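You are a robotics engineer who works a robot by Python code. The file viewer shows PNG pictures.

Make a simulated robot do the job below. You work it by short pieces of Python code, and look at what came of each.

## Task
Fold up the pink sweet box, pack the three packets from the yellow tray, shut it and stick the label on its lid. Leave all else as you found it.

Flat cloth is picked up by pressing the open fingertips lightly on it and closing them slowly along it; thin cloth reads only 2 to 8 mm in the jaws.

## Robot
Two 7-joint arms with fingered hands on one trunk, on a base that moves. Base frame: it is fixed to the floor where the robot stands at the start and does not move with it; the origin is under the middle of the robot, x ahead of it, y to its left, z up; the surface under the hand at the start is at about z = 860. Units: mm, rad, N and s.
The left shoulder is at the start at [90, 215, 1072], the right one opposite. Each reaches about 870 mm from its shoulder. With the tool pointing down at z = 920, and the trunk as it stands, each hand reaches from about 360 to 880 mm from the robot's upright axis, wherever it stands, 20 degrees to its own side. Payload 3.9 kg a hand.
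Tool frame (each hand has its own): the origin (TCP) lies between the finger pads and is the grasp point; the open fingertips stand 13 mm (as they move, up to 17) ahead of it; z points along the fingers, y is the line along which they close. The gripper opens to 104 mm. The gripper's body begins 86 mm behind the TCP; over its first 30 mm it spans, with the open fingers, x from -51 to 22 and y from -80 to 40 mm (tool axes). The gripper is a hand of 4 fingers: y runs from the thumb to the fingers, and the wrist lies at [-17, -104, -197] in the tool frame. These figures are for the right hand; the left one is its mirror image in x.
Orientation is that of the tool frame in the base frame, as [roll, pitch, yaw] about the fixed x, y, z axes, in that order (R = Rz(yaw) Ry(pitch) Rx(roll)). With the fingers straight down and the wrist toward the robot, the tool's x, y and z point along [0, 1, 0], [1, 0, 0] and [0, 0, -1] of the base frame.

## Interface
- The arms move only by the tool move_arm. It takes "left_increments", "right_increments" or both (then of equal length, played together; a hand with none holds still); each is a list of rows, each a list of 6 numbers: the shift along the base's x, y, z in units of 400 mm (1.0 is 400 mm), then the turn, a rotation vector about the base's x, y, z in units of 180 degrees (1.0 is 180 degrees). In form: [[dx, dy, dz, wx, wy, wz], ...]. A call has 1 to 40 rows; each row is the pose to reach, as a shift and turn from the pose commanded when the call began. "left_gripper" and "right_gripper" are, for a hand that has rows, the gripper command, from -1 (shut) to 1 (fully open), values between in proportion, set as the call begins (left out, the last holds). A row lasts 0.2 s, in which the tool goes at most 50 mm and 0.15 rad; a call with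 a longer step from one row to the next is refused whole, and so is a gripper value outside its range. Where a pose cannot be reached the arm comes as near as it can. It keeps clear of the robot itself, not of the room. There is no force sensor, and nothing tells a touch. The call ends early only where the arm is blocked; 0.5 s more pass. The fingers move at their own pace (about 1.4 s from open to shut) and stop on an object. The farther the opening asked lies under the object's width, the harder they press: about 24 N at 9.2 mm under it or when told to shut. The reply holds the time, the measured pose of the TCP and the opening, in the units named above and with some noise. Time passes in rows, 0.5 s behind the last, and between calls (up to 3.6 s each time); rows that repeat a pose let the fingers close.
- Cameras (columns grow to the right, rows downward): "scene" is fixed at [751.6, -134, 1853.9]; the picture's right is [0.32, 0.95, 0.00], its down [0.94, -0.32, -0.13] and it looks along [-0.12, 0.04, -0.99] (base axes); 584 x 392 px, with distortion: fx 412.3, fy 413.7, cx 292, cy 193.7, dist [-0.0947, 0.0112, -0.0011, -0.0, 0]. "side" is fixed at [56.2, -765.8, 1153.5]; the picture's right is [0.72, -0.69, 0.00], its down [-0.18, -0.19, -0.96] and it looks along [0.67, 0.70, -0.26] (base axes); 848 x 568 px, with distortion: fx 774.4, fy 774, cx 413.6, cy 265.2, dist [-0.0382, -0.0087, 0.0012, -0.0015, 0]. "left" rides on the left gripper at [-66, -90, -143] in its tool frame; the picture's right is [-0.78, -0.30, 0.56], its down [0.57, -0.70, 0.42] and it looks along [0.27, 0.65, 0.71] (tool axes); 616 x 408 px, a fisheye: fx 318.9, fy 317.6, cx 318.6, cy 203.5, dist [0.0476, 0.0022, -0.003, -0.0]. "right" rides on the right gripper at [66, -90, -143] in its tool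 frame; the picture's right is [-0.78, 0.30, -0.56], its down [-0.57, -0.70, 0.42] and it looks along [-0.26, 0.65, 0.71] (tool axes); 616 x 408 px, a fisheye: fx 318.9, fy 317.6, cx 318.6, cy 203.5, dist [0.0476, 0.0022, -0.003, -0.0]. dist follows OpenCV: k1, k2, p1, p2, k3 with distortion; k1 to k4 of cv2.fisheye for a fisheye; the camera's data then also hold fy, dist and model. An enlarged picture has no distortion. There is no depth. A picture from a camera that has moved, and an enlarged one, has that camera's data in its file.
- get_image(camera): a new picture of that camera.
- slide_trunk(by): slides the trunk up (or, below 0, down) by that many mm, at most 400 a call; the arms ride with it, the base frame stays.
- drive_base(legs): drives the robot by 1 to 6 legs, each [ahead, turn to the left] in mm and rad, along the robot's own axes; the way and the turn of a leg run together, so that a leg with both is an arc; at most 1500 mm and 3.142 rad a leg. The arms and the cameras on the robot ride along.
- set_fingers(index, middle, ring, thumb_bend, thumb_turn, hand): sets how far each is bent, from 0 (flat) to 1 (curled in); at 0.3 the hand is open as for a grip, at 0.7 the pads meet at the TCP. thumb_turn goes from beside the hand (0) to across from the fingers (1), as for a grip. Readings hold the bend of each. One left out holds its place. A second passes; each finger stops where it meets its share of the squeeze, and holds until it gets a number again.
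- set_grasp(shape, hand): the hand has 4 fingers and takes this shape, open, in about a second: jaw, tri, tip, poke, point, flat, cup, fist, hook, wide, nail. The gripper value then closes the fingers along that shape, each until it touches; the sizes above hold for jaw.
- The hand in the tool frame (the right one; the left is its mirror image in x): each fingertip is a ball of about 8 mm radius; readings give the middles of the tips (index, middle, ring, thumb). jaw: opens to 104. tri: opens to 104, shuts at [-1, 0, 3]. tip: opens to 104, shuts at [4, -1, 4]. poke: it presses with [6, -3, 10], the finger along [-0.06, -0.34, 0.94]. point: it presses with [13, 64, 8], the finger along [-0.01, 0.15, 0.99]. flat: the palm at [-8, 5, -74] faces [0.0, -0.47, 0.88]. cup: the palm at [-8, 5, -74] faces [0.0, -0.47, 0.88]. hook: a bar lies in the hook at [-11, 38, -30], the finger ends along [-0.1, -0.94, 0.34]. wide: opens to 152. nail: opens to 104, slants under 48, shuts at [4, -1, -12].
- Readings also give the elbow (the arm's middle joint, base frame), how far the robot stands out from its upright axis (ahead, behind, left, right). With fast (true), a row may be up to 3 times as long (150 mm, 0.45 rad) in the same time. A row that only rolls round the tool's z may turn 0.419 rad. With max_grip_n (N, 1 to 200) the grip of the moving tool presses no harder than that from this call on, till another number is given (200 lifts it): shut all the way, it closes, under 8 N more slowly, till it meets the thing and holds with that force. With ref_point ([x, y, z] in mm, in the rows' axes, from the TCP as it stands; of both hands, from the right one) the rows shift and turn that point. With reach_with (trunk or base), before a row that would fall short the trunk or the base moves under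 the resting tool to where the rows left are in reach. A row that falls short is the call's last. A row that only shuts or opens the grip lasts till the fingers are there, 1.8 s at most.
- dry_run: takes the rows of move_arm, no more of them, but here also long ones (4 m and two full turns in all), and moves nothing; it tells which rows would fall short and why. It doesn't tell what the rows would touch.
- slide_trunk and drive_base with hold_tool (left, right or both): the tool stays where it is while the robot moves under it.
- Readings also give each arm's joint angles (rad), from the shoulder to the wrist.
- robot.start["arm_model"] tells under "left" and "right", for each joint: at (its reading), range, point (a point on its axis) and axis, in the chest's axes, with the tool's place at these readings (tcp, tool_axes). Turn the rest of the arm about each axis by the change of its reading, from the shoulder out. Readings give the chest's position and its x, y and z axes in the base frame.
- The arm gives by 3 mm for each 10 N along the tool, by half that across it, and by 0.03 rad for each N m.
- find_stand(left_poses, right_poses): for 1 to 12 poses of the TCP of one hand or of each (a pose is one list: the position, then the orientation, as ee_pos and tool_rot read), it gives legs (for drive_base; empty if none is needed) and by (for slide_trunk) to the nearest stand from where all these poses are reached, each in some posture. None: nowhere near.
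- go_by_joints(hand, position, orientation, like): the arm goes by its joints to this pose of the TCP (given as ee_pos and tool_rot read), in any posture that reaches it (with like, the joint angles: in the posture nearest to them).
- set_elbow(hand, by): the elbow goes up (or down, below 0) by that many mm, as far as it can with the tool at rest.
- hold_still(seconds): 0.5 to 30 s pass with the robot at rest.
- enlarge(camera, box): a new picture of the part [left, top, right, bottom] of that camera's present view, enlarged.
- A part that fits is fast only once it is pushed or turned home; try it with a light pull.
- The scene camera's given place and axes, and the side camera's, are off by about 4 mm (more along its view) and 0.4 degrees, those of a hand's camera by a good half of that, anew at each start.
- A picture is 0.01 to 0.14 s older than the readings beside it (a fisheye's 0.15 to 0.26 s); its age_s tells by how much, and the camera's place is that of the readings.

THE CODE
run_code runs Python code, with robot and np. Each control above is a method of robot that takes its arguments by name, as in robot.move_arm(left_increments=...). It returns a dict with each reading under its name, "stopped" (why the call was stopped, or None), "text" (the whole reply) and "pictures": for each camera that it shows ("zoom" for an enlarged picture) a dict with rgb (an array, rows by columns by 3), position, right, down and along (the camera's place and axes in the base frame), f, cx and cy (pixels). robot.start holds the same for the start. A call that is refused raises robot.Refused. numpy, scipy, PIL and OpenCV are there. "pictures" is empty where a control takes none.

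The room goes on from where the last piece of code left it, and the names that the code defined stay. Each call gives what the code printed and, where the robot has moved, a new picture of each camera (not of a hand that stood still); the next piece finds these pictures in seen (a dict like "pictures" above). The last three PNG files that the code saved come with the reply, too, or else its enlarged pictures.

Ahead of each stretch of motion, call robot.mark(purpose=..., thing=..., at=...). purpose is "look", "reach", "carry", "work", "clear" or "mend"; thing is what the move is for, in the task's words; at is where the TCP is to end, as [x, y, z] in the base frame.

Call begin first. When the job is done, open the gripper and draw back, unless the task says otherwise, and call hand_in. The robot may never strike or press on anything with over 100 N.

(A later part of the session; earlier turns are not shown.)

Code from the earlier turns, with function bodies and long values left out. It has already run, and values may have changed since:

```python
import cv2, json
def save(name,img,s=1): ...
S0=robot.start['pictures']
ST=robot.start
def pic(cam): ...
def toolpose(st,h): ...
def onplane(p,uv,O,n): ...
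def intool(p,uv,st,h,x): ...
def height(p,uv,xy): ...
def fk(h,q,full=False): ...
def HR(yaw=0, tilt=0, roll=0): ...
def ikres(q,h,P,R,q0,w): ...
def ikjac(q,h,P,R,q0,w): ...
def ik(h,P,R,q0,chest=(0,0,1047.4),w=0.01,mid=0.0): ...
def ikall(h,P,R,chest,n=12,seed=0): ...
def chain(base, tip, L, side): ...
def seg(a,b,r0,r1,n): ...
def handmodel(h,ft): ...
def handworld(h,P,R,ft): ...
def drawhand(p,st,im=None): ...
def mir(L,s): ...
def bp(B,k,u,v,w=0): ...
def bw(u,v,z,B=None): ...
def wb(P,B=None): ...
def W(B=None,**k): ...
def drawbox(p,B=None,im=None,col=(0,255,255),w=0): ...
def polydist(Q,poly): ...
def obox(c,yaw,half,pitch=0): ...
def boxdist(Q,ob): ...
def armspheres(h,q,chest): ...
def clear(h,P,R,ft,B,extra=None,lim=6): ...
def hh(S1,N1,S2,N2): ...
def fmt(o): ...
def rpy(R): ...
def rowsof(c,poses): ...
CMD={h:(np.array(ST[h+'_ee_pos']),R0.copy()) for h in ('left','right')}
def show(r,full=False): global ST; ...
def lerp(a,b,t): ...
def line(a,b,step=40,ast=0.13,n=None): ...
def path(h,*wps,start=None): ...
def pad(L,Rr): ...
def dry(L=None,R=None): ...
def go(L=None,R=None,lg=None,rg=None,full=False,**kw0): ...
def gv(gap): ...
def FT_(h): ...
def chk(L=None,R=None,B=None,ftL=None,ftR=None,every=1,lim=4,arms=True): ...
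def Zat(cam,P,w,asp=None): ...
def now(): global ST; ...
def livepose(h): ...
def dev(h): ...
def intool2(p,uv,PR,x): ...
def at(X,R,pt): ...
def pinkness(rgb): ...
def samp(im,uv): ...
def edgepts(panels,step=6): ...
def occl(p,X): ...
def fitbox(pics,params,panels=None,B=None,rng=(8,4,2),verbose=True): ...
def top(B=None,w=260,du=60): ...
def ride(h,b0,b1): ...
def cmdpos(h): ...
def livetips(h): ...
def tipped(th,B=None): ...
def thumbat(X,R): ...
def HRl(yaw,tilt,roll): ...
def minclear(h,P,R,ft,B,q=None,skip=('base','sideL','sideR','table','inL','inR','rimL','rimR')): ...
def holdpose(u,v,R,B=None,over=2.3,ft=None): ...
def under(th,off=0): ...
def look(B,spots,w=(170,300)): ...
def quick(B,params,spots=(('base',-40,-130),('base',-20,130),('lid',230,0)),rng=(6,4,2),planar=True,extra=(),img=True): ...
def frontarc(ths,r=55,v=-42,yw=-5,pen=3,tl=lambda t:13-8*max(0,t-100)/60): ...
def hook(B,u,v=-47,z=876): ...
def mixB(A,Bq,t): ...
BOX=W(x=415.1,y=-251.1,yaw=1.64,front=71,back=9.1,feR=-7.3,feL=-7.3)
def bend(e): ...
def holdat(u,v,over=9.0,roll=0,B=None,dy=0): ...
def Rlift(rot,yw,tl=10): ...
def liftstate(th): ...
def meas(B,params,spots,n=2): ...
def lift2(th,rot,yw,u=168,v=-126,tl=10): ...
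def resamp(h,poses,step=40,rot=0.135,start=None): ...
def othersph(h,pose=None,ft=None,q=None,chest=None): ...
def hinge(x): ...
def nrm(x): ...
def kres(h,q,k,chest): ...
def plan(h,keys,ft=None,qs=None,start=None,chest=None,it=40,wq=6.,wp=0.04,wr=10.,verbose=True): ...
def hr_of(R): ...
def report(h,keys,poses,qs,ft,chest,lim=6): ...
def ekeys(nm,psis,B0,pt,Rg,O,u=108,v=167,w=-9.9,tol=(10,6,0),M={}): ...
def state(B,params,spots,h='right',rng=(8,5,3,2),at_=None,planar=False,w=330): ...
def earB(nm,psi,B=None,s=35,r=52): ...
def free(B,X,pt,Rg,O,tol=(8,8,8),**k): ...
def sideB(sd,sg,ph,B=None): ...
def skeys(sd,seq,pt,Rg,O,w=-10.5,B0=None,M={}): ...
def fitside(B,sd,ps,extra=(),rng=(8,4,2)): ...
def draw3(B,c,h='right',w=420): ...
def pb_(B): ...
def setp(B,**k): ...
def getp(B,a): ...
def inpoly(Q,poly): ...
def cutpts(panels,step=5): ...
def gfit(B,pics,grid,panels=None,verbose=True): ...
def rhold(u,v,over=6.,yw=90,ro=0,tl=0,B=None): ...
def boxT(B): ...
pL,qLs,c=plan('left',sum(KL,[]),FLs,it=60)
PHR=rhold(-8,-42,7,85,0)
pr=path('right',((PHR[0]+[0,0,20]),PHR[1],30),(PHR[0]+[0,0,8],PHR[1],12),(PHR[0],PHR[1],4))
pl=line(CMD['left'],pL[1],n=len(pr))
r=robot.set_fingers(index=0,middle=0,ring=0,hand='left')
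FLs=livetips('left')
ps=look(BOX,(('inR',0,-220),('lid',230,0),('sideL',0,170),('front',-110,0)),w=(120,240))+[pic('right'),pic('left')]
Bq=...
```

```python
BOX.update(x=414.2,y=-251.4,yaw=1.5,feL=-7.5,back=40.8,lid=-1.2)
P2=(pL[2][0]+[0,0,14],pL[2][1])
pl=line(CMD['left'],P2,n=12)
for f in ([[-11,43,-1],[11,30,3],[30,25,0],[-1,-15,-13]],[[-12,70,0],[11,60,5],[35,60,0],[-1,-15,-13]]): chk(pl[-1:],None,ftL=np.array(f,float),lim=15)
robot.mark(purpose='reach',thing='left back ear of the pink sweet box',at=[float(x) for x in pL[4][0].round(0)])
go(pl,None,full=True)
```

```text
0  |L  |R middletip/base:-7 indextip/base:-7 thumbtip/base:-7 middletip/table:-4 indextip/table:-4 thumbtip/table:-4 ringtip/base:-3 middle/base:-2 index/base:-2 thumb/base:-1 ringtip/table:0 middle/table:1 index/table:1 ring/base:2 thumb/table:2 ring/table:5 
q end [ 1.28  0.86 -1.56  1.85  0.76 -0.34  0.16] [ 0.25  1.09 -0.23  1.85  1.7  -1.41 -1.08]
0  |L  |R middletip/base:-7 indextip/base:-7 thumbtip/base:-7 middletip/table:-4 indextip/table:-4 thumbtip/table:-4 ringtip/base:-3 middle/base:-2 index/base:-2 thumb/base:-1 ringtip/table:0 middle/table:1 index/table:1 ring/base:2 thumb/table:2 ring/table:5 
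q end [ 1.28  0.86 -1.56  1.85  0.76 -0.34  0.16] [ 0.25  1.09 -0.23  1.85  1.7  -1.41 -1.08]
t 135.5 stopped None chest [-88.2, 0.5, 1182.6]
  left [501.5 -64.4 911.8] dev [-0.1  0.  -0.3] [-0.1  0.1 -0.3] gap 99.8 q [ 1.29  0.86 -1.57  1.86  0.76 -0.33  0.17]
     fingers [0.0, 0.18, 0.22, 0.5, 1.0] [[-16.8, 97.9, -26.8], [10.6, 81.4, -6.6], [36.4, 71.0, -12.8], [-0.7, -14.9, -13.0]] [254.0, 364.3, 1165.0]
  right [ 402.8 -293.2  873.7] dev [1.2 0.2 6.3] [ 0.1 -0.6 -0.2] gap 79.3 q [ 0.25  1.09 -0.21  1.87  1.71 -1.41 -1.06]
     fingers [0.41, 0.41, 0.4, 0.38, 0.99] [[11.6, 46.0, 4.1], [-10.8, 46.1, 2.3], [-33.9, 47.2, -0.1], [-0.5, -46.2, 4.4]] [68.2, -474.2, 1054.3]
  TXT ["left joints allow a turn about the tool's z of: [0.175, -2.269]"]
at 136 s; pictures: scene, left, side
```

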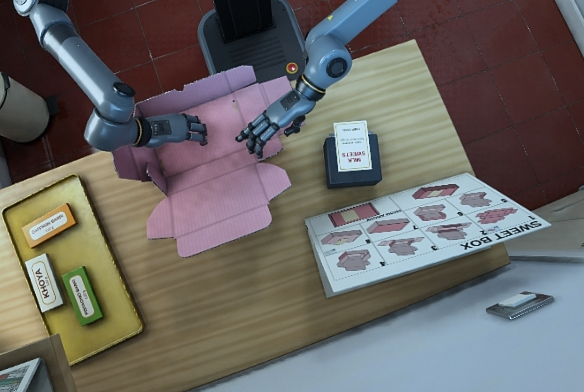

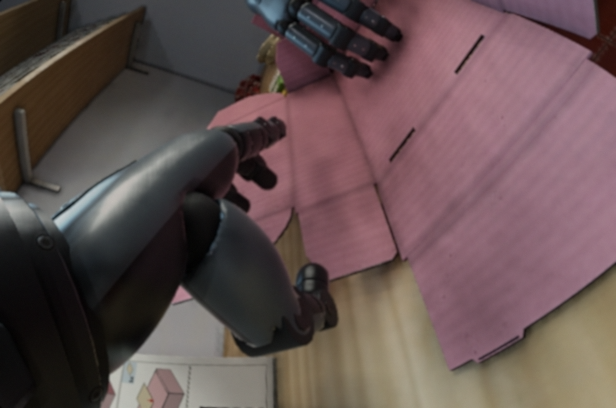

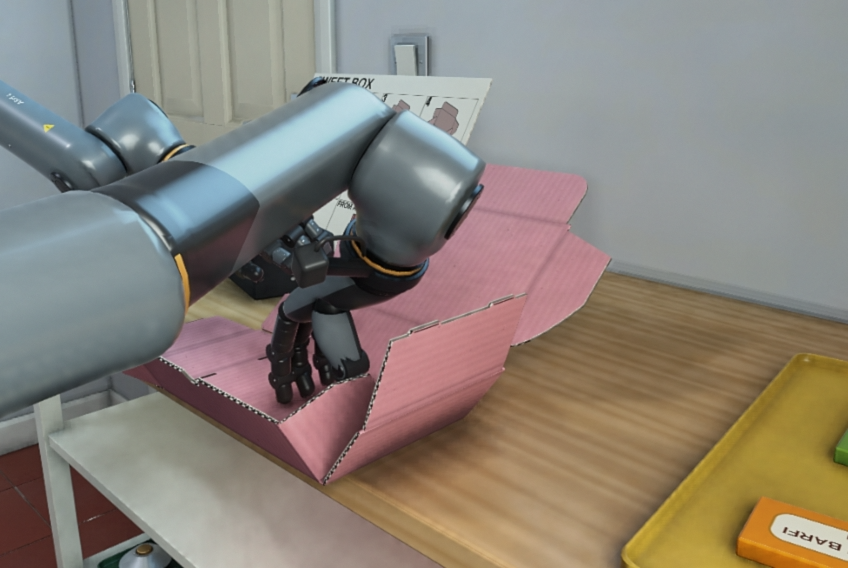

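```python
FLs=np.array([[-16.8,97,-26],[11.1,105,-18.8],[39,96.9,-23.5],[-1,-15.2,-13.1]]);TBl=FLs[3]
OR=othersph('right')
def simq(h,poses,q=None):
    q=np.array(ST[h+'_joint angles']) if q is None else q;out=[]
    for P,R in poses: q,e,a,_=ik(h,P,R,q,ST['chest position'],0.03);out.append(np.r_[q,e])
    return np.array(out)
def mkL():
    B1=W(beL=76);B2=W(beL=76,feL=76);Rg=HR(-88,17,30)
    kA=[dict(B=BOX,touch=[('back',TBl,(116,197,-8),(4,4,2))],M={'beL':5,'table':5},O=OR,guess=at(bp(BOX,'back',116,195,-13),Rg,TBl)),
        dict(B=BOX,touch=[('back',TBl,(116,190,-14),(2,2,.5))],M={'beL':4,'table':5},O=OR,guess=at(bp(BOX,'back',116,190,-14),Rg,TBl)),
        dict(B=BOX,touch=[('back',TBl,(115,174,-13),(2,2,.5))],M={'beL':1.5,'table':5},O=OR,guess=at(bp(BOX,'back',115,174,-13),Rg,TBl))]
    kB=ekeys('beL',(15,35,55,78,100,130,155),BOX,TBl,Rg,OR,u=111,v=166,w=-11.5,tol=(5,4,0))
    kC=ekeys('beL',(128,98),BOX,TBl,Rg,OR,u=112,v=164,w=-13,tol=(5,5,1))+[free(B1,bw(45,160,915),TBl,Rg,OR,(20,15,15)),free(B1,bw(-20,195,905),TBl,Rg,OR,(20,15,15)),free(B1,bw(-78,208,895),TBl,Rg,OR,(10,12,12),m=8),free(B1,bw(-116,192,884),TBl,Rg,OR,(6,8,6),m=7)]+ekeys('feL',(-11,),B1,TBl,Rg,OR,u=108,v=166,w=-12,tol=(6,4,0))
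    kD=ekeys('feL',(20,50,80,110,135,155),B1,TBl,Rg,OR,u=108,v=165,w=-12,tol=(6,4,0))
    return kA,kB,kC,kD
KL=mkL()
for k in sum(KL,[]): k['j6']=-0.5
pL,qLs,c=plan('left',sum(KL,[]),FLs,it=50)
print(simq('left',resamp('left',pL,20)).round(2)[::2])
```

```text
cost 99.4
0  [528. -69. 878.] [-88.  12.  34.]  back[117. 197.  -6.] | thumbtip/beL:5  q [ 0.9  0.7 -1.3  1.7  0.7 -0.4 -0.2]
1  [531. -78. 872.] [-92.  13.  39.]  back[114. 188. -13.] | thumbtip/beL:4 thumb/beL:6  q [ 0.8  0.6 -1.2  1.7  0.6 -0.4 -0.3]
2  [531. -90. 872.] [-92.  13.  39.]  back[114. 176. -14.] | thumb/beL:1 thumbtip/beL:4  q [ 0.9  0.6 -1.2  1.7  0.6 -0.4 -0.3]
3 beL15 [518. -94. 882.] [-89.  10.  36.]  beL[112. 170. -12.] | thumb/beL:-0 thumbtip/beL:2  q [ 1.   0.6 -1.3  1.7  0.6 -0.5 -0.1]
4 beL35 [ 507. -103.  894.] [-88.  10.  34.]  beL[111. 166. -11.] | thumbtip/beL:2 thumb/beL:3  q [ 1.   0.7 -1.4  1.8  0.5 -0.5  0. ]
5 beL55 [ 497. -114.  906.] [-87.  12.  32.]  beL[111. 165. -11.] | thumbtip/beL:2 thumb/beL:5  q [ 1.1  0.7 -1.4  1.8  0.5 -0.5  0.1]
6 beL78 [ 489. -131.  915.] [-86.  13.  31.]  beL[111. 165. -11.] | thumbtip/beL:2 HH30 q [ 1.1  0.6 -1.4  1.8  0.5 -0.5  0.2]
7 beL100 [ 488. -151.  919.] [-85.  15.  29.]  beL[111. 165. -11.] | thumbtip/beL:2 HH21 q [ 1.1  0.6 -1.4  1.8  0.5 -0.5  0.2]
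8 beL130 [ 496. -177.  916.] [-84.  16.  28.]  beL[113. 164. -11.] | thumbtip/beL:2 HH18 q [ 1.1  0.5 -1.4  1.7  0.5 -0.5  0.2]
9 beL155 [ 506. -194.  903.] [-83.  16.  28.]  beL[111. 164. -12.] | thumbtip/beL:2 thumb/beL:5 HH18 q [ 1.1  0.4 -1.4  1.6  0.5 -0.5  0.2]
10 beL128 [ 495. -174.  916.] [-84.  17.  28.]  beL[112. 163. -13.] | thumbtip/beL:3 HH18 q [ 1.1  0.5 -1.3  1.7  0.5 -0.5  0.2]
11 beL98 [ 487. -147.  919.] [-84.  17.  29.]  beL[110. 164. -14.] | thumbtip/beL:4 HH26 q [ 1.   0.6 -1.3  1.8  0.5 -0.5  0.2]
12  [ 461. -108.  909.] [-85.  17.  29.]  None[452. -91. 915.] |   q [ 1.   0.7 -1.3  1.9  0.4 -0.5  0.3]
13  [398. -76. 899.] [-85.  17.  28.]  None[390. -59. 905.] |   q [ 0.8  0.9 -1.3  2.1  0.3 -0.5  0.3]
14  [341. -66. 888.] [-86.  18.  26.]  None[333. -48. 895.] |   q [ 0.7  0.9 -1.3  2.3  0.2 -0.6  0.3]
15  [304. -79. 879.] [-86.  19.  25.]  None[296. -62. 885.] |   q [ 0.6  0.9 -1.3  2.3  0.  -0.6  0.3]
16 feL-11 [ 307. -106.  875.] [-86.  20.  26.]  feL[-109.  170.  -12.] | thumb/feL:-0 thumbtip/feL:2 middletip/front:5 middle/front:5  q [ 0.6  0.8 -1.4  2.2  0.  -0.6  0.3]
17 feL20 [ 332. -106.  889.] [-88.  19.  29.]  feL[-108.  164.  -12.] | thumbtip/feL:2 thumb/feL:5 indextip/front:5  q [ 0.7  0.8 -1.3  2.2  0.1 -0.6  0.3]
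18 feL50 [ 355. -116.  901.] [-89.  18.  31.]  feL[-108.  164.  -12.] | thumbtip/feL:2  q [ 0.7  0.8 -1.3  2.2  0.1 -0.6  0.3]
19 feL80 [ 369. -137.  910.] [-92.  18.  34.]  feL[-108.  164.  -12.] | thumbtip/feL:2 HH27 q [ 0.8  0.7 -1.3  2.1  0.1 -0.6  0.3]
20 feL110 [ 371. -164.  913.] [-95.  19.  36.]  feL[-109.  163.  -12.] | thumbtip/feL:2 HH18 q [ 0.8  0.6 -1.3  2.   0.1 -0.6  0.2]
21 feL135 [ 362. -185.  912.] [-98.  19.  38.]  feL[-111.  163.  -12.] | thumbtip/feL:2 thumb/feL:6 HH18 q [ 0.8  0.6 -1.4  2.   0.1 -0.6  0.2]
22 feL155 [ 352. -199.  904.] [-99.  19.  38.]  feL[-109.  164.  -12.] | thumbtip/feL:2 thumb/feL:4 HH18 q [ 0.8  0.5 -1.4  2.   0.1 -0.6  0.2]
[[ 1.2   0.81 -1.52  1.79  0.64 -0.32  0.16  0.01]
 [ 1.    0.71 -1.4   1.66  0.37 -0.26  0.09  0.01]
 [ 1.1   0.69 -1.43  1.74  0.48 -0.42  0.15  0.  ]
 [ 1.12  0.67 -1.41  1.79  0.51 -0.48  0.21  0.  ]
 [ 1.13  0.56 -1.38  1.72  0.52 -0.5   0.25  0.  ]
 [ 1.13  0.43 -1.38  1.56  0.51 -0.48  0.26  0.01]
 [ 1.09  0.56 -1.36  1.72  0.48 -0.49  0.27  0.01]
 [ 1.02  0.67 -1.34  1.85  0.42 -0.49  0.28  0.  ]
 [ 0.94  0.77 -1.33  1.97  0.36 -0.5   0.29  0.  ]
 [ 0.86  0.84 -1.33  2.09  0.29 -0.52  0.31  0.  ]
 [ 0.77  0.9  -1.33  2.19  0.22 -0.54  0.32  0.  ]
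 [ 0.68  0.92 -1.34  2.28  0.13 -0.57  0.34  0.  ]
 [ 0.6   0.87 -1.35  2.3   0.04 -0.6   0.36  0.  ]
 [ 0.65  0.78 -1.36  2.23  0.04 -0.62  0.35  0.  ]
 [ 0.75  0.76 -1.34  2.17  0.1  -0.61  0.32  0.  ]
 [ 0.82  0.67 -1.35  2.08  0.11 -0.58  0.28  0.  ]
 [ 0.84  0.57 -1.37  2.01  0.08 -0.55  0.25  0.  ]]
at 136 s; pictures: none, as the robot has not moved
```

```python
pa=resamp('left',pL[:3],14);dry(pa+resamp('left',pL[3:10],18,start=pL[2]),None)
go(pa,None,full=True)
ps=look(BOX,(('beL',110,150),('lid',230,0)),w=(120,240))+[pic('left')]
Bq=gfit(BOX,ps,[{'back':(3,1),'beL':(12,3)}])
draw3(Bq,bp(Bq,'beL',100,160),'left')
P,R=livepose('left');X=P+R@TBl;T=boxT(Bq)['beL'];print('thumb in ear',(X-T[1])@T[0])
```

```text
DRY ['every row is in reach']
t 137.0 stopped None chest [-88.2, 0.3, 1182.6]
  left [531.4 -89.4 872.5] dev [0.3 0.3 1. ] [-0.2  0.2  0.2] gap 96.9 q [ 1.02  0.69 -1.42  1.65  0.38 -0.26  0.11]
     fingers [0.0, 0.04, 0.06, 0.5, 1.0] [[-17.1, 96.0, -24.3], [10.7, 101.0, -15.3], [37.9, 90.8, -18.4], [-0.7, -14.9, -13.0]] [244.0, 340.6, 1083.8]
  right [ 402.8 -293.3  873.7] dev [1.2 0.1 6.3] [ 0.1 -0.6 -0.2] gap 79.2 q [ 0.25  1.09 -0.21  1.87  1.71 -1.41 -1.06]
     fingers [0.41, 0.41, 0.4, 0.38, 0.99] [[11.6, 46.0, 4.1], [-10.8, 46.1, 2.3], [-33.9, 47.2, -0.1], [-0.5, -46.2, 4.4]] [69.2, -470.0, 1058.0]
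  TXT ["left joints allow a turn about the tool's z of: [2.094, -1.047]"]
gfit {'back': 40.8, 'beL': -0.6} 329
thumb in ear [113.618 177.061 -12.549]
at 137 s; pictures: scene, left, side, a.png, b.png, c.png
```

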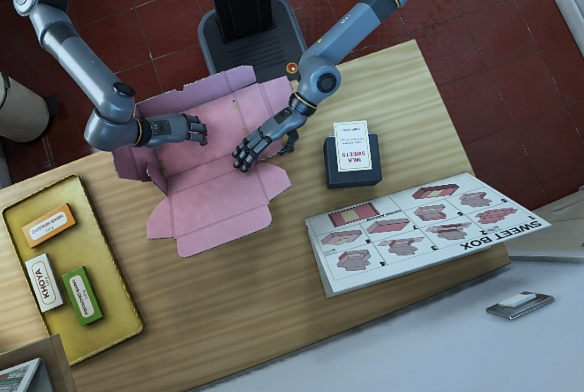

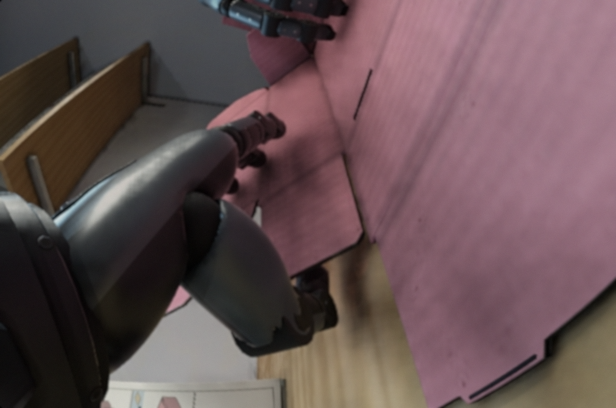

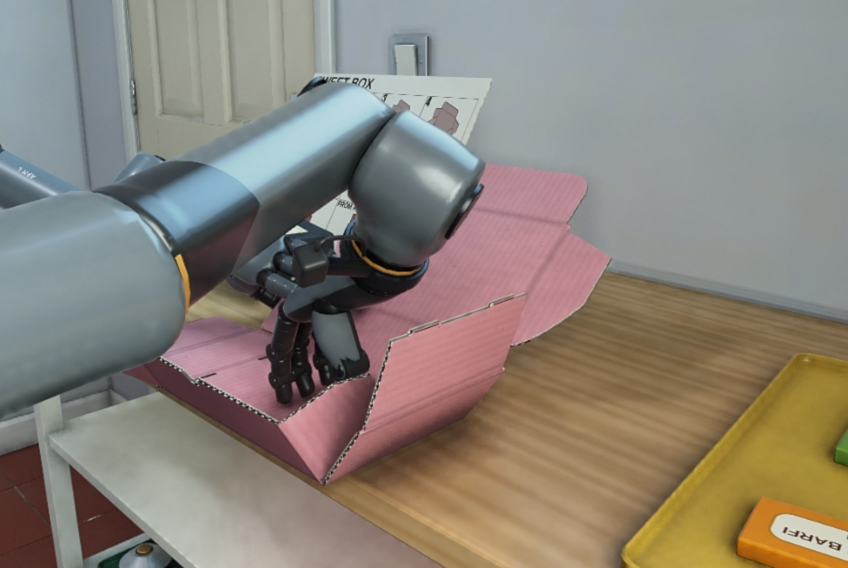

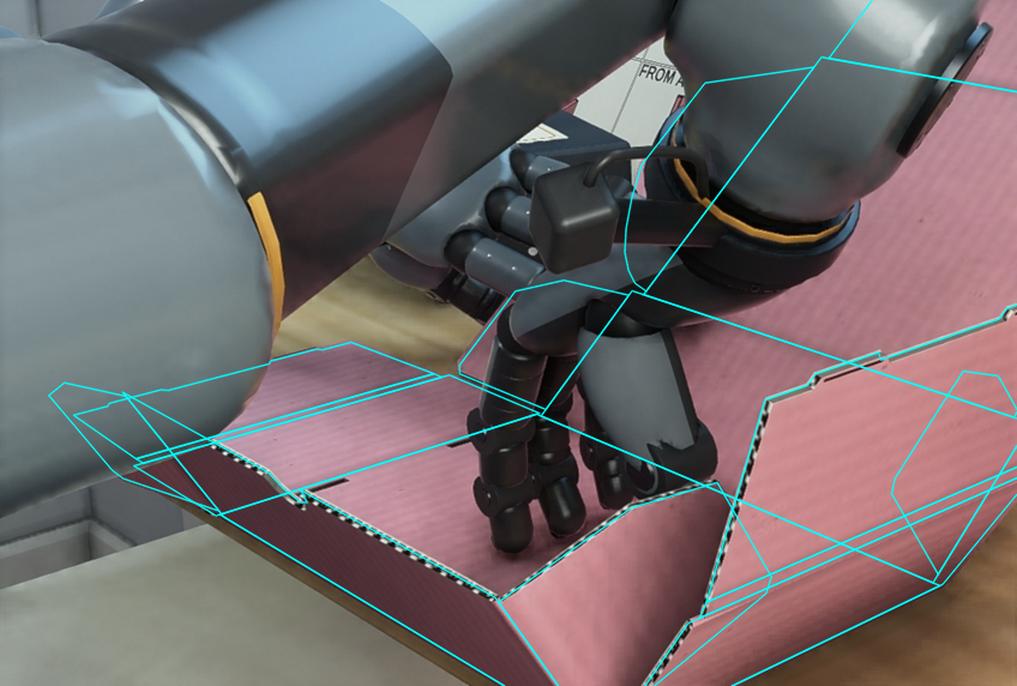

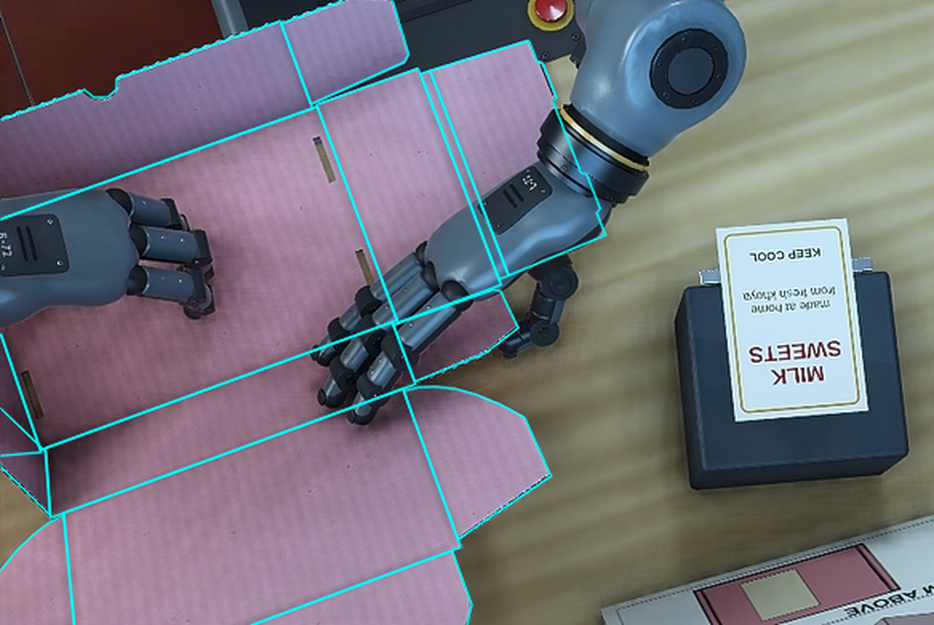

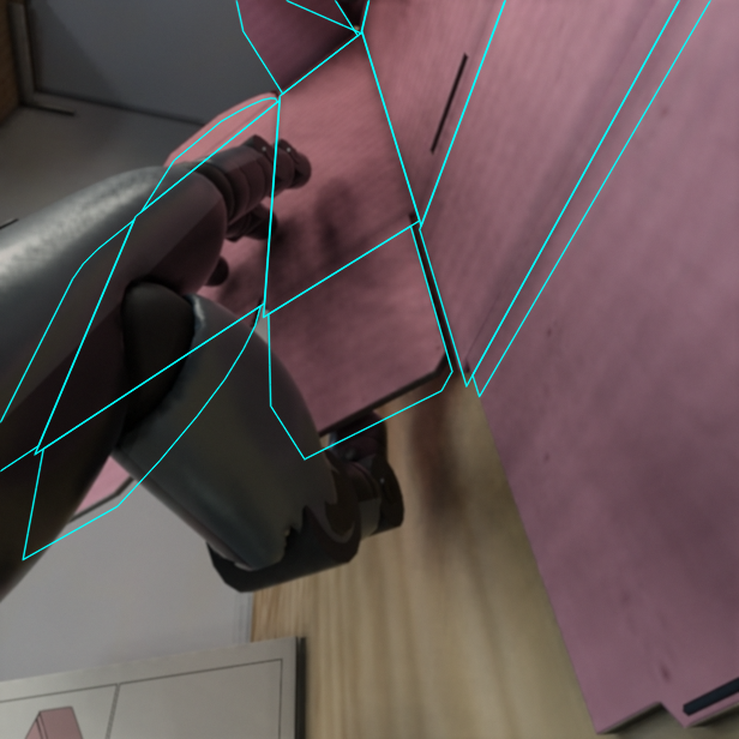

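```python
dv=np.array([0,-1.,0])
seq=[(CMD['left'][0]+4*dv+[-1,0,1],CMD['left'][1]),(pL[3][0]+4*dv,pL[3][1]),(pL[4][0]+2*dv,pL[4][1])]+pL[5:10]
pb=[seq[0]]+resamp('left',seq[1:],17,start=seq[0])
robot.mark(purpose='work',thing='left back ear of the pink sweet box',at=[float(x) for x in pb[-1][0].round(0)])
go(pb,None)
B=W(beL=152,back=39);ps=look(B,(('beL',110,150),('lid',230,0)),w=(120,240))+[pic('left'),pic('right')]
Bq=gfit(B,ps,[{'back':(4,1),'beL':(15,3)}])
draw3(Bq,bp(Bq,'beL',100,160),'left')
```

```text
t 139.5 stopped None chest [-87.7, -0.1, 1177.6]
  left [ 505.5 -194.4  903.2] dev [-0.  -0.9  0.3] [-0.1  0.1 -0.3] gap 97.1 q [ 1.16  0.44 -1.4   1.56  0.52 -0.47  0.29]
  right [ 402.9 -293.3  873.7] dev [1.3 0.1 6.3] [ 0.1 -0.7 -0.2] gap 79.3 q [ 0.26  1.12 -0.22  1.87  1.73 -1.4  -1.06]
  TXT ["left joints allow a turn about the tool's z of: [0.349, -1.222]"]
gfit {'back': 38.7, 'beL': 161.0} 450
at 139 s; pictures: scene, left, side, a.png, b.png, c.png
```

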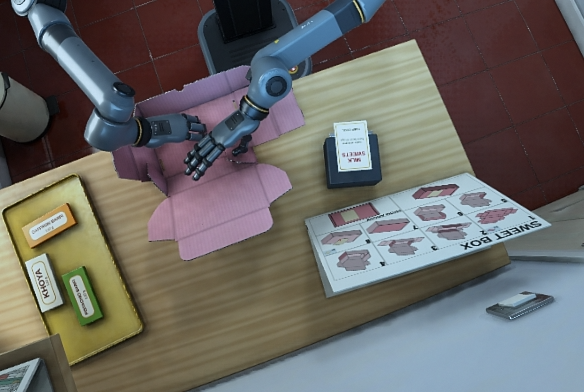

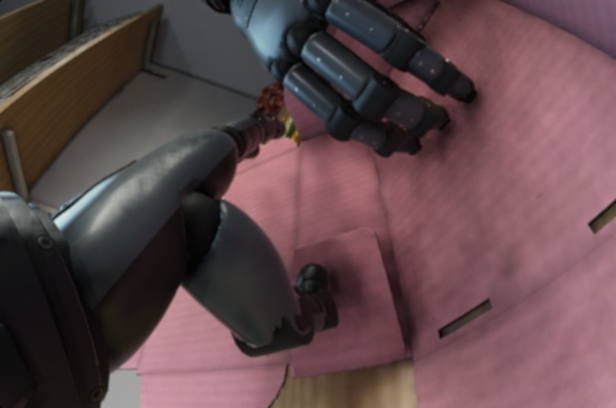

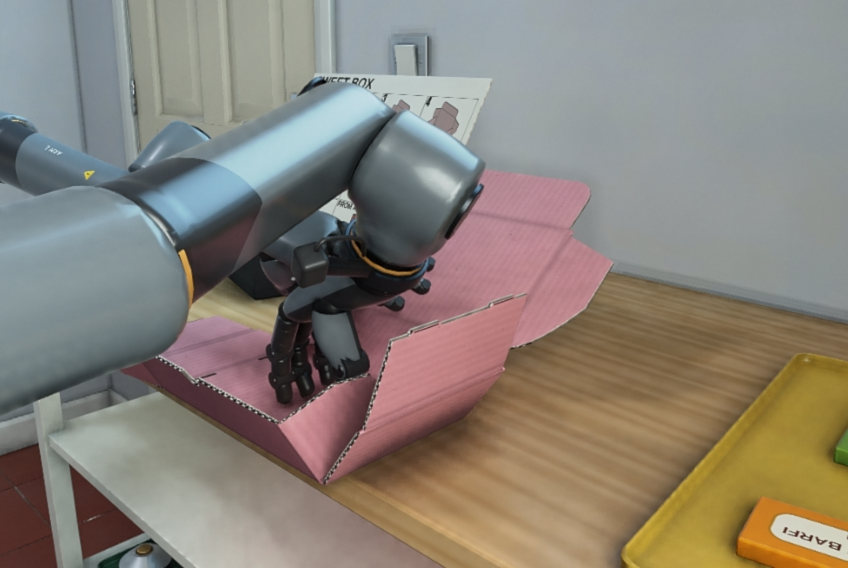

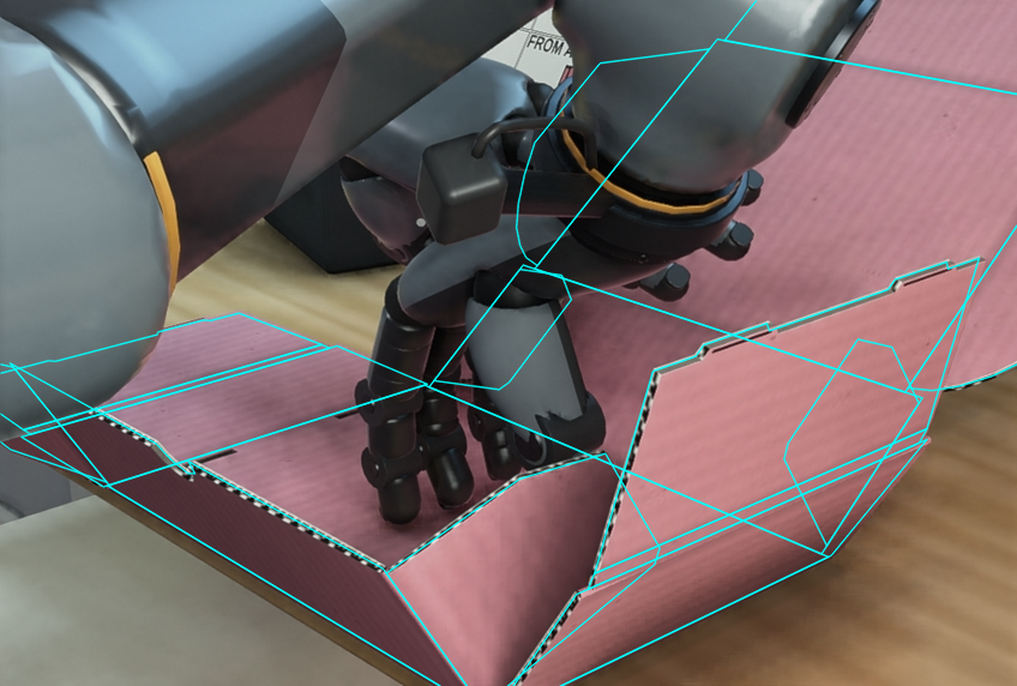

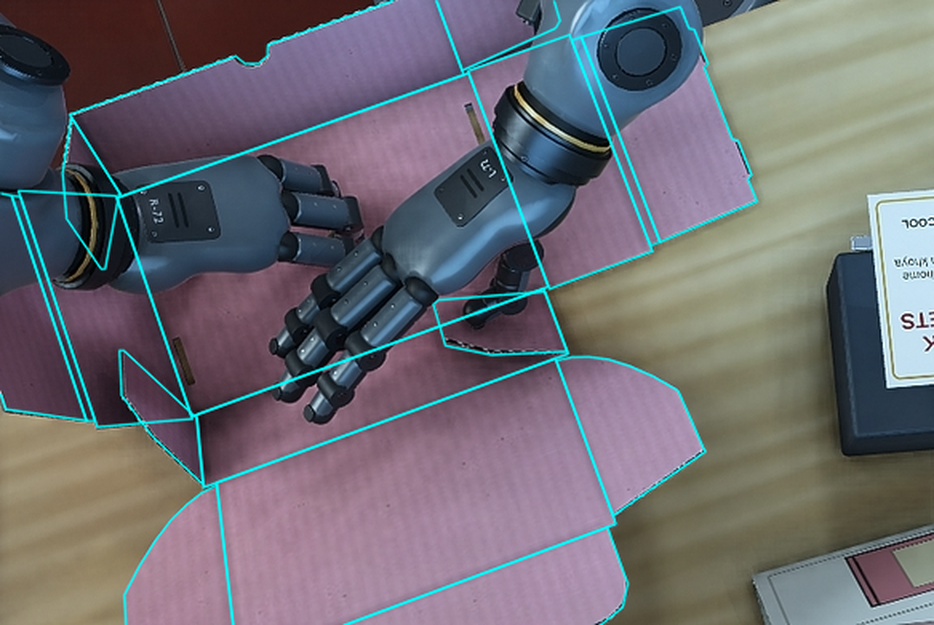

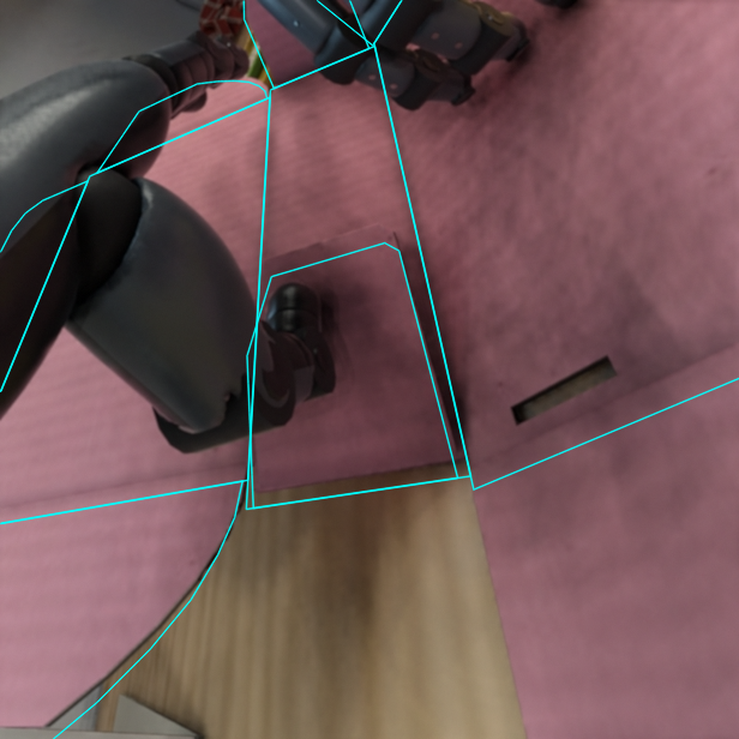

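```python
BOX.update(back=39,beL=79)
pa=resamp('left',pL[10:17],28);dry(pa+resamp('left',pL[17:],18,start=pL[16]),None)
robot.mark(purpose='reach',thing='left front ear of the pink sweet box',at=[float(x) for x in pa[-1][0].round(0)])
go(pa,None)
ps=look(BOX,(('beL',110,150),('feL',-110,150),('lid',230,0)),w=(120,240))+[pic('right')]
Bq=gfit(BOX,ps,[{'back':(4,1),'beL':(15,3)},{'front':(4,1),'feL':(9,3)}])
draw3(Bq,bp(Bq,'feL',-100,160),'left')
P,R=livepose('left');X=P+R@TBl;T=boxT(Bq)['feL'];print('thumb in ear',(X-T[1])@T[0])
```

```text
DRY ['every row is in reach']
t 142.1 stopped None chest [-87.5, -0.0, 1177.8]
  left [ 305.2 -105.8  876.3] dev [-1.3 -0.   0.9] [0.1 0.1 0.1] gap 97.0 q [ 0.64  0.8  -1.38  2.26  0.01 -0.63  0.39]
  right [ 403.9 -290.7  874.5] dev [2.3 2.7 7.1] [ 1.3 -0.8 -0. ] gap 86.3 q [ 0.25  1.11 -0.22  1.86  1.74 -1.4  -1.08]
  TXT ["left joints allow a turn about the tool's z of: [1.396, -1.745]"]
gfit {'back': 38.5, 'beL': 77.6, 'front': 58.0, 'feL': -7.9} 545
thumb in ear [-112.481  169.626  -13.509]
at 142 s; pictures: scene, right, left, side, a.png, b.png, c.png
```

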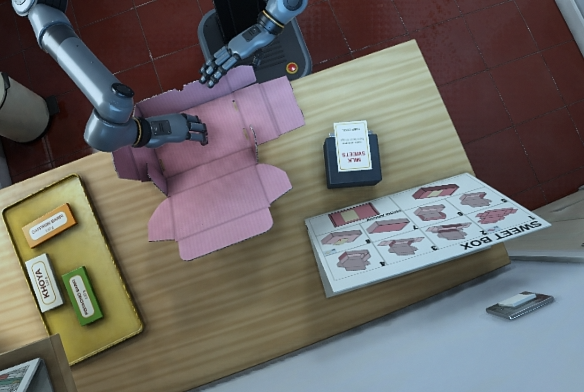

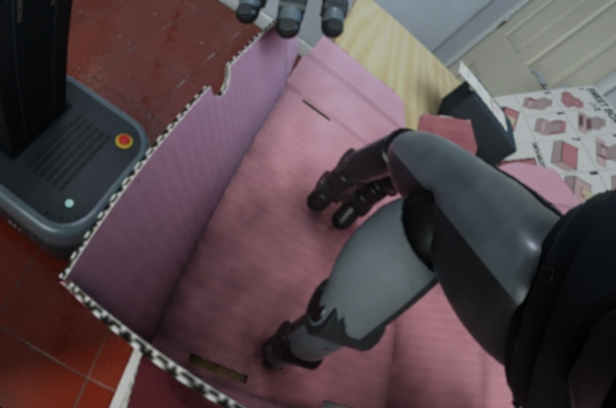

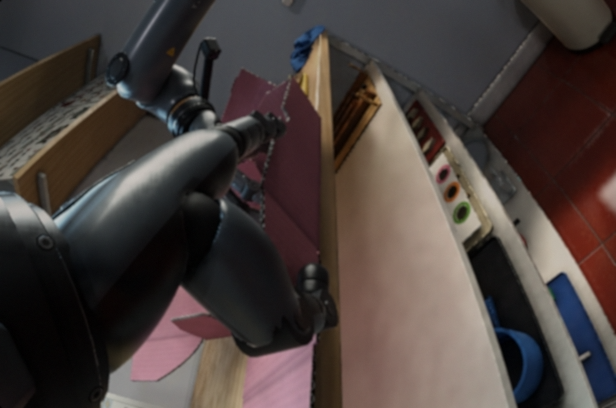

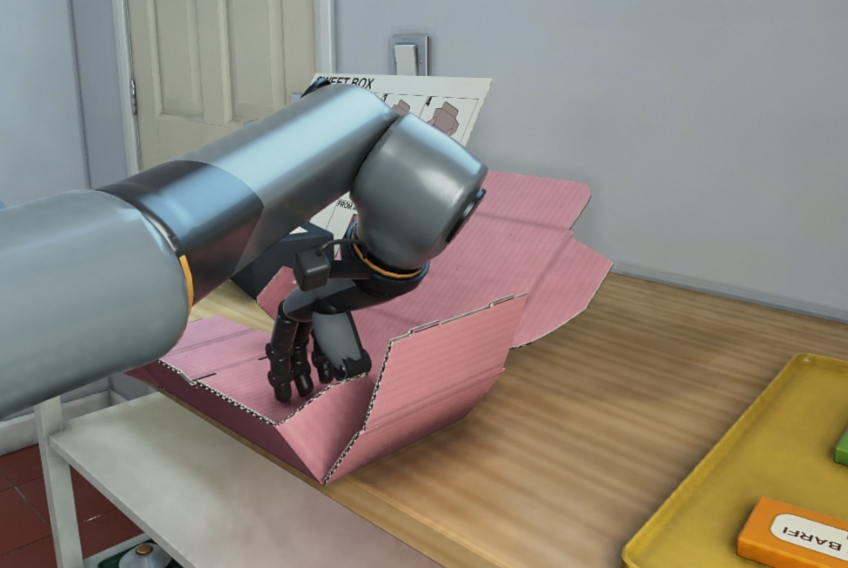

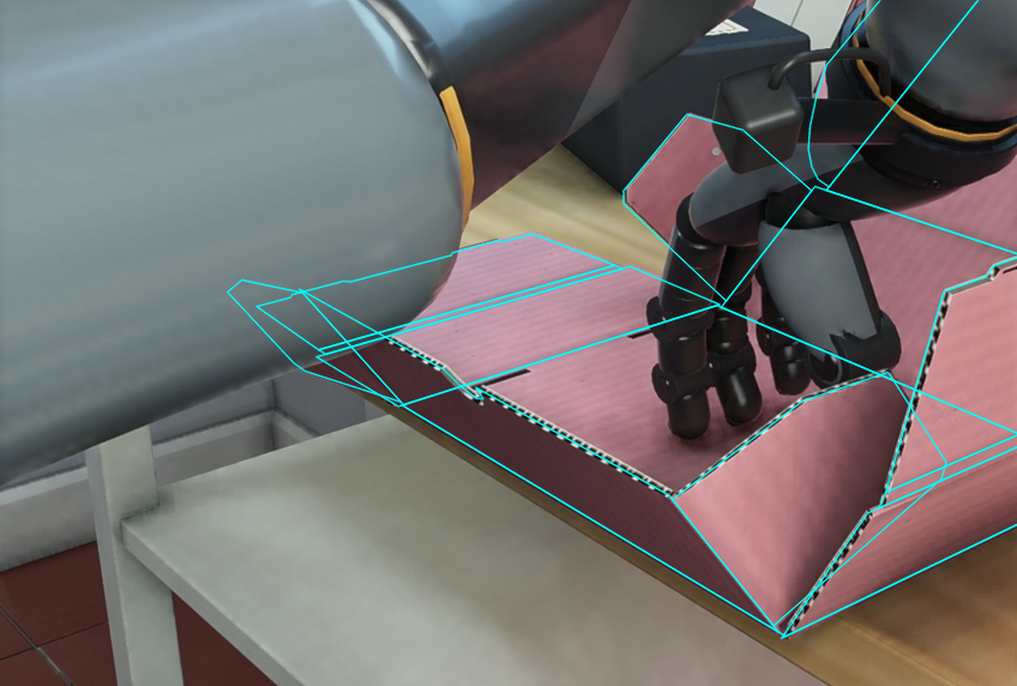

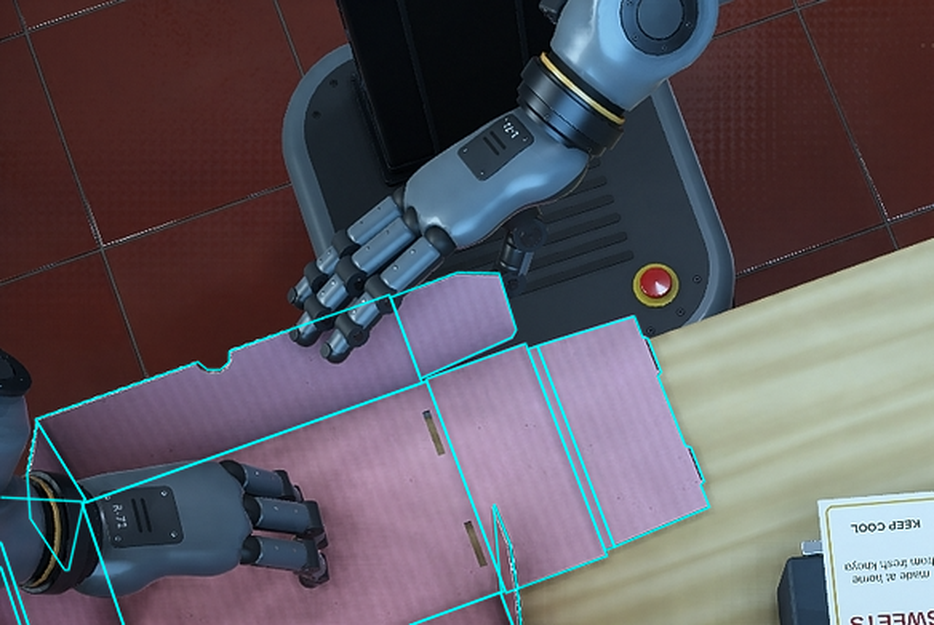

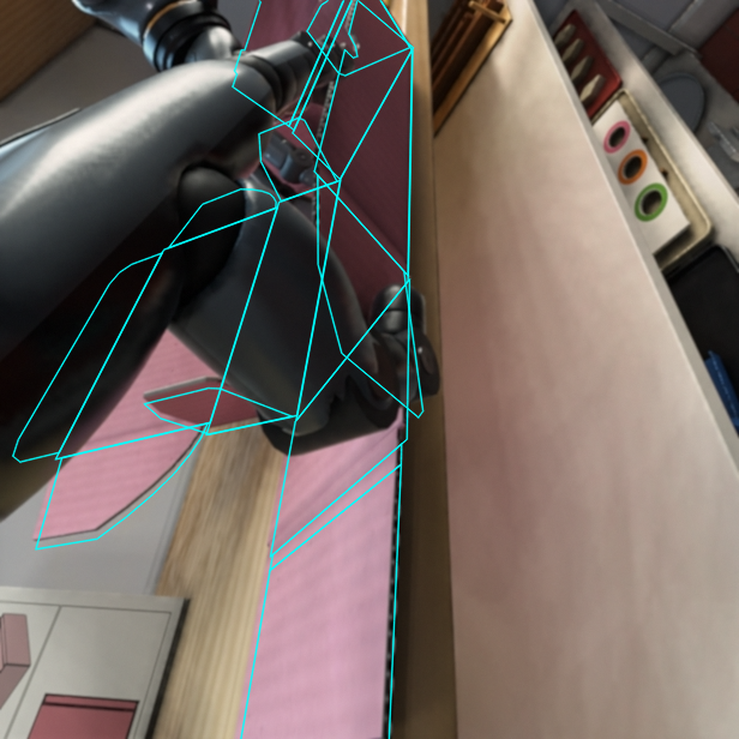

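```python
print(type(S0),S0.keys() if hasattr(S0,'keys') else None)
now=pic('scene')['rgb'];old=S0['scene']['rgb']
cr=lambda im:cv2.resize(im[105:200,305:400],None,fx=6,fy=6,interpolation=cv2.INTER_CUBIC)
save('a.png',np.hstack([cr(old),cr(now)]),1)
save('b.png',Zat('scene',np.array([560,90,935.]),90)['rgb'],1.5)
save('c.png',Zat('right',np.array([560,90,935.]),130)['rgb'],1.3)
print(ST['right_bend'],ST['right_fingertips'])
```

```text
<class 'dict'> dict_keys(['scene', 'right', 'left', 'side'])
[0.4, 0.4, 0.4, 0.38, 0.98] [[11.6, 46.0, 4.1], [-11.2, 46.1, 4.2], [-33.9, 47.2, -0.1], [1.1, -54.1, 1.5]]
at 142 s; pictures: a.png, b.png, c.png
```

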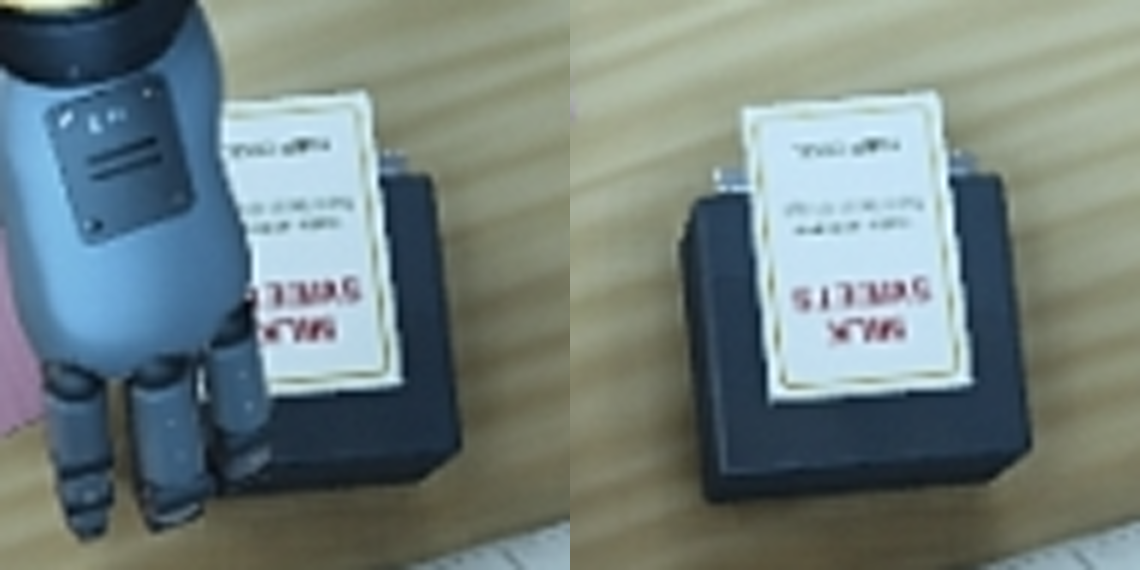

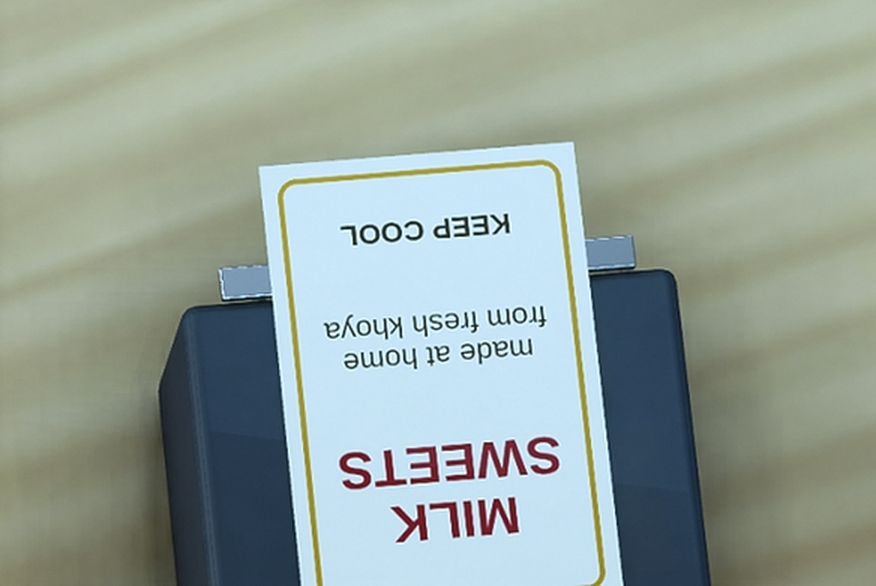

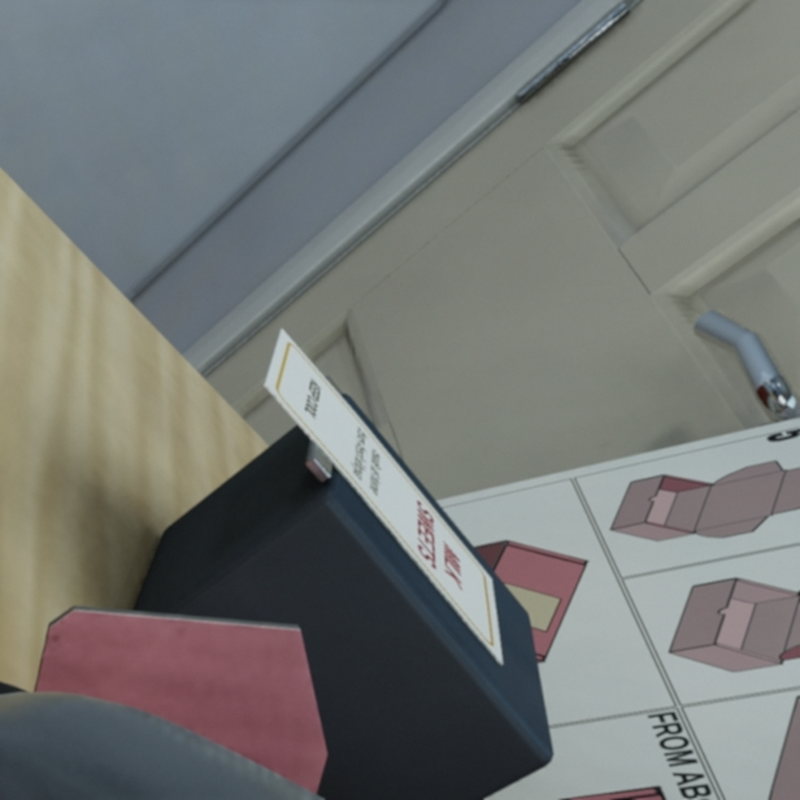

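```python
BOX.update(back=38.5,beL=77.6,front=59)
pb=resamp('left',pL[17:],18)
robot.mark(purpose='work',thing='left front ear of the pink sweet box',at=[float(x) for x in pb[-1][0].round(0)])
go(pb,None,full=True)
B=W(feL=152,front=58);ps=look(B,(('feL',-110,150),('front',-110,0)),w=(120,240))+[pic('right')]
Bq=gfit(B,ps,[{'front':(5,1),'feL':(15,3)}])
draw3(Bq,bp(Bq,'feL',-100,160),'right')
```

```text
t 144.5 stopped None chest [-86.0, 0.6, 1177.0]
  left [ 352.7 -200.3  903.5] dev [ 0.3 -0.9 -0.8] [-0.2 -0.2 -0.3] gap 97.2 q [ 0.87  0.53 -1.41  1.98  0.06 -0.56  0.27]
     fingers [0.0, 0.0, 0.0, 0.5, 1.0] [[-15.9, 95.9, -24.1], [11.6, 104.0, -19.3], [38.3, 97.6, -24.0], [-0.7, -14.9, -13.0]] [224.4, 311.0, 1020.2]
  right [ 403.4 -291.6  876. ] dev [1.8 1.8 8.6] [ 1.2 -0.8 -0. ] gap 83.7 q [ 0.25  1.11 -0.22  1.86  1.74 -1.4  -1.08]
     fingers [0.4, 0.4, 0.4, 0.4, 0.99] [[10.5, 46.2, 4.7], [-10.4, 45.2, 4.3], [-33.9, 47.2, -0.1], [-0.8, -52.0, 2.2]] [70.6, -475.0, 1058.5]
  TXT ["left joints allow a turn about the tool's z of: [1.047, -1.222]"]
gfit {'front': 63.3, 'feL': 158.0} 270
at 144 s; pictures: scene, left, side, a.png, b.png, c.png
```

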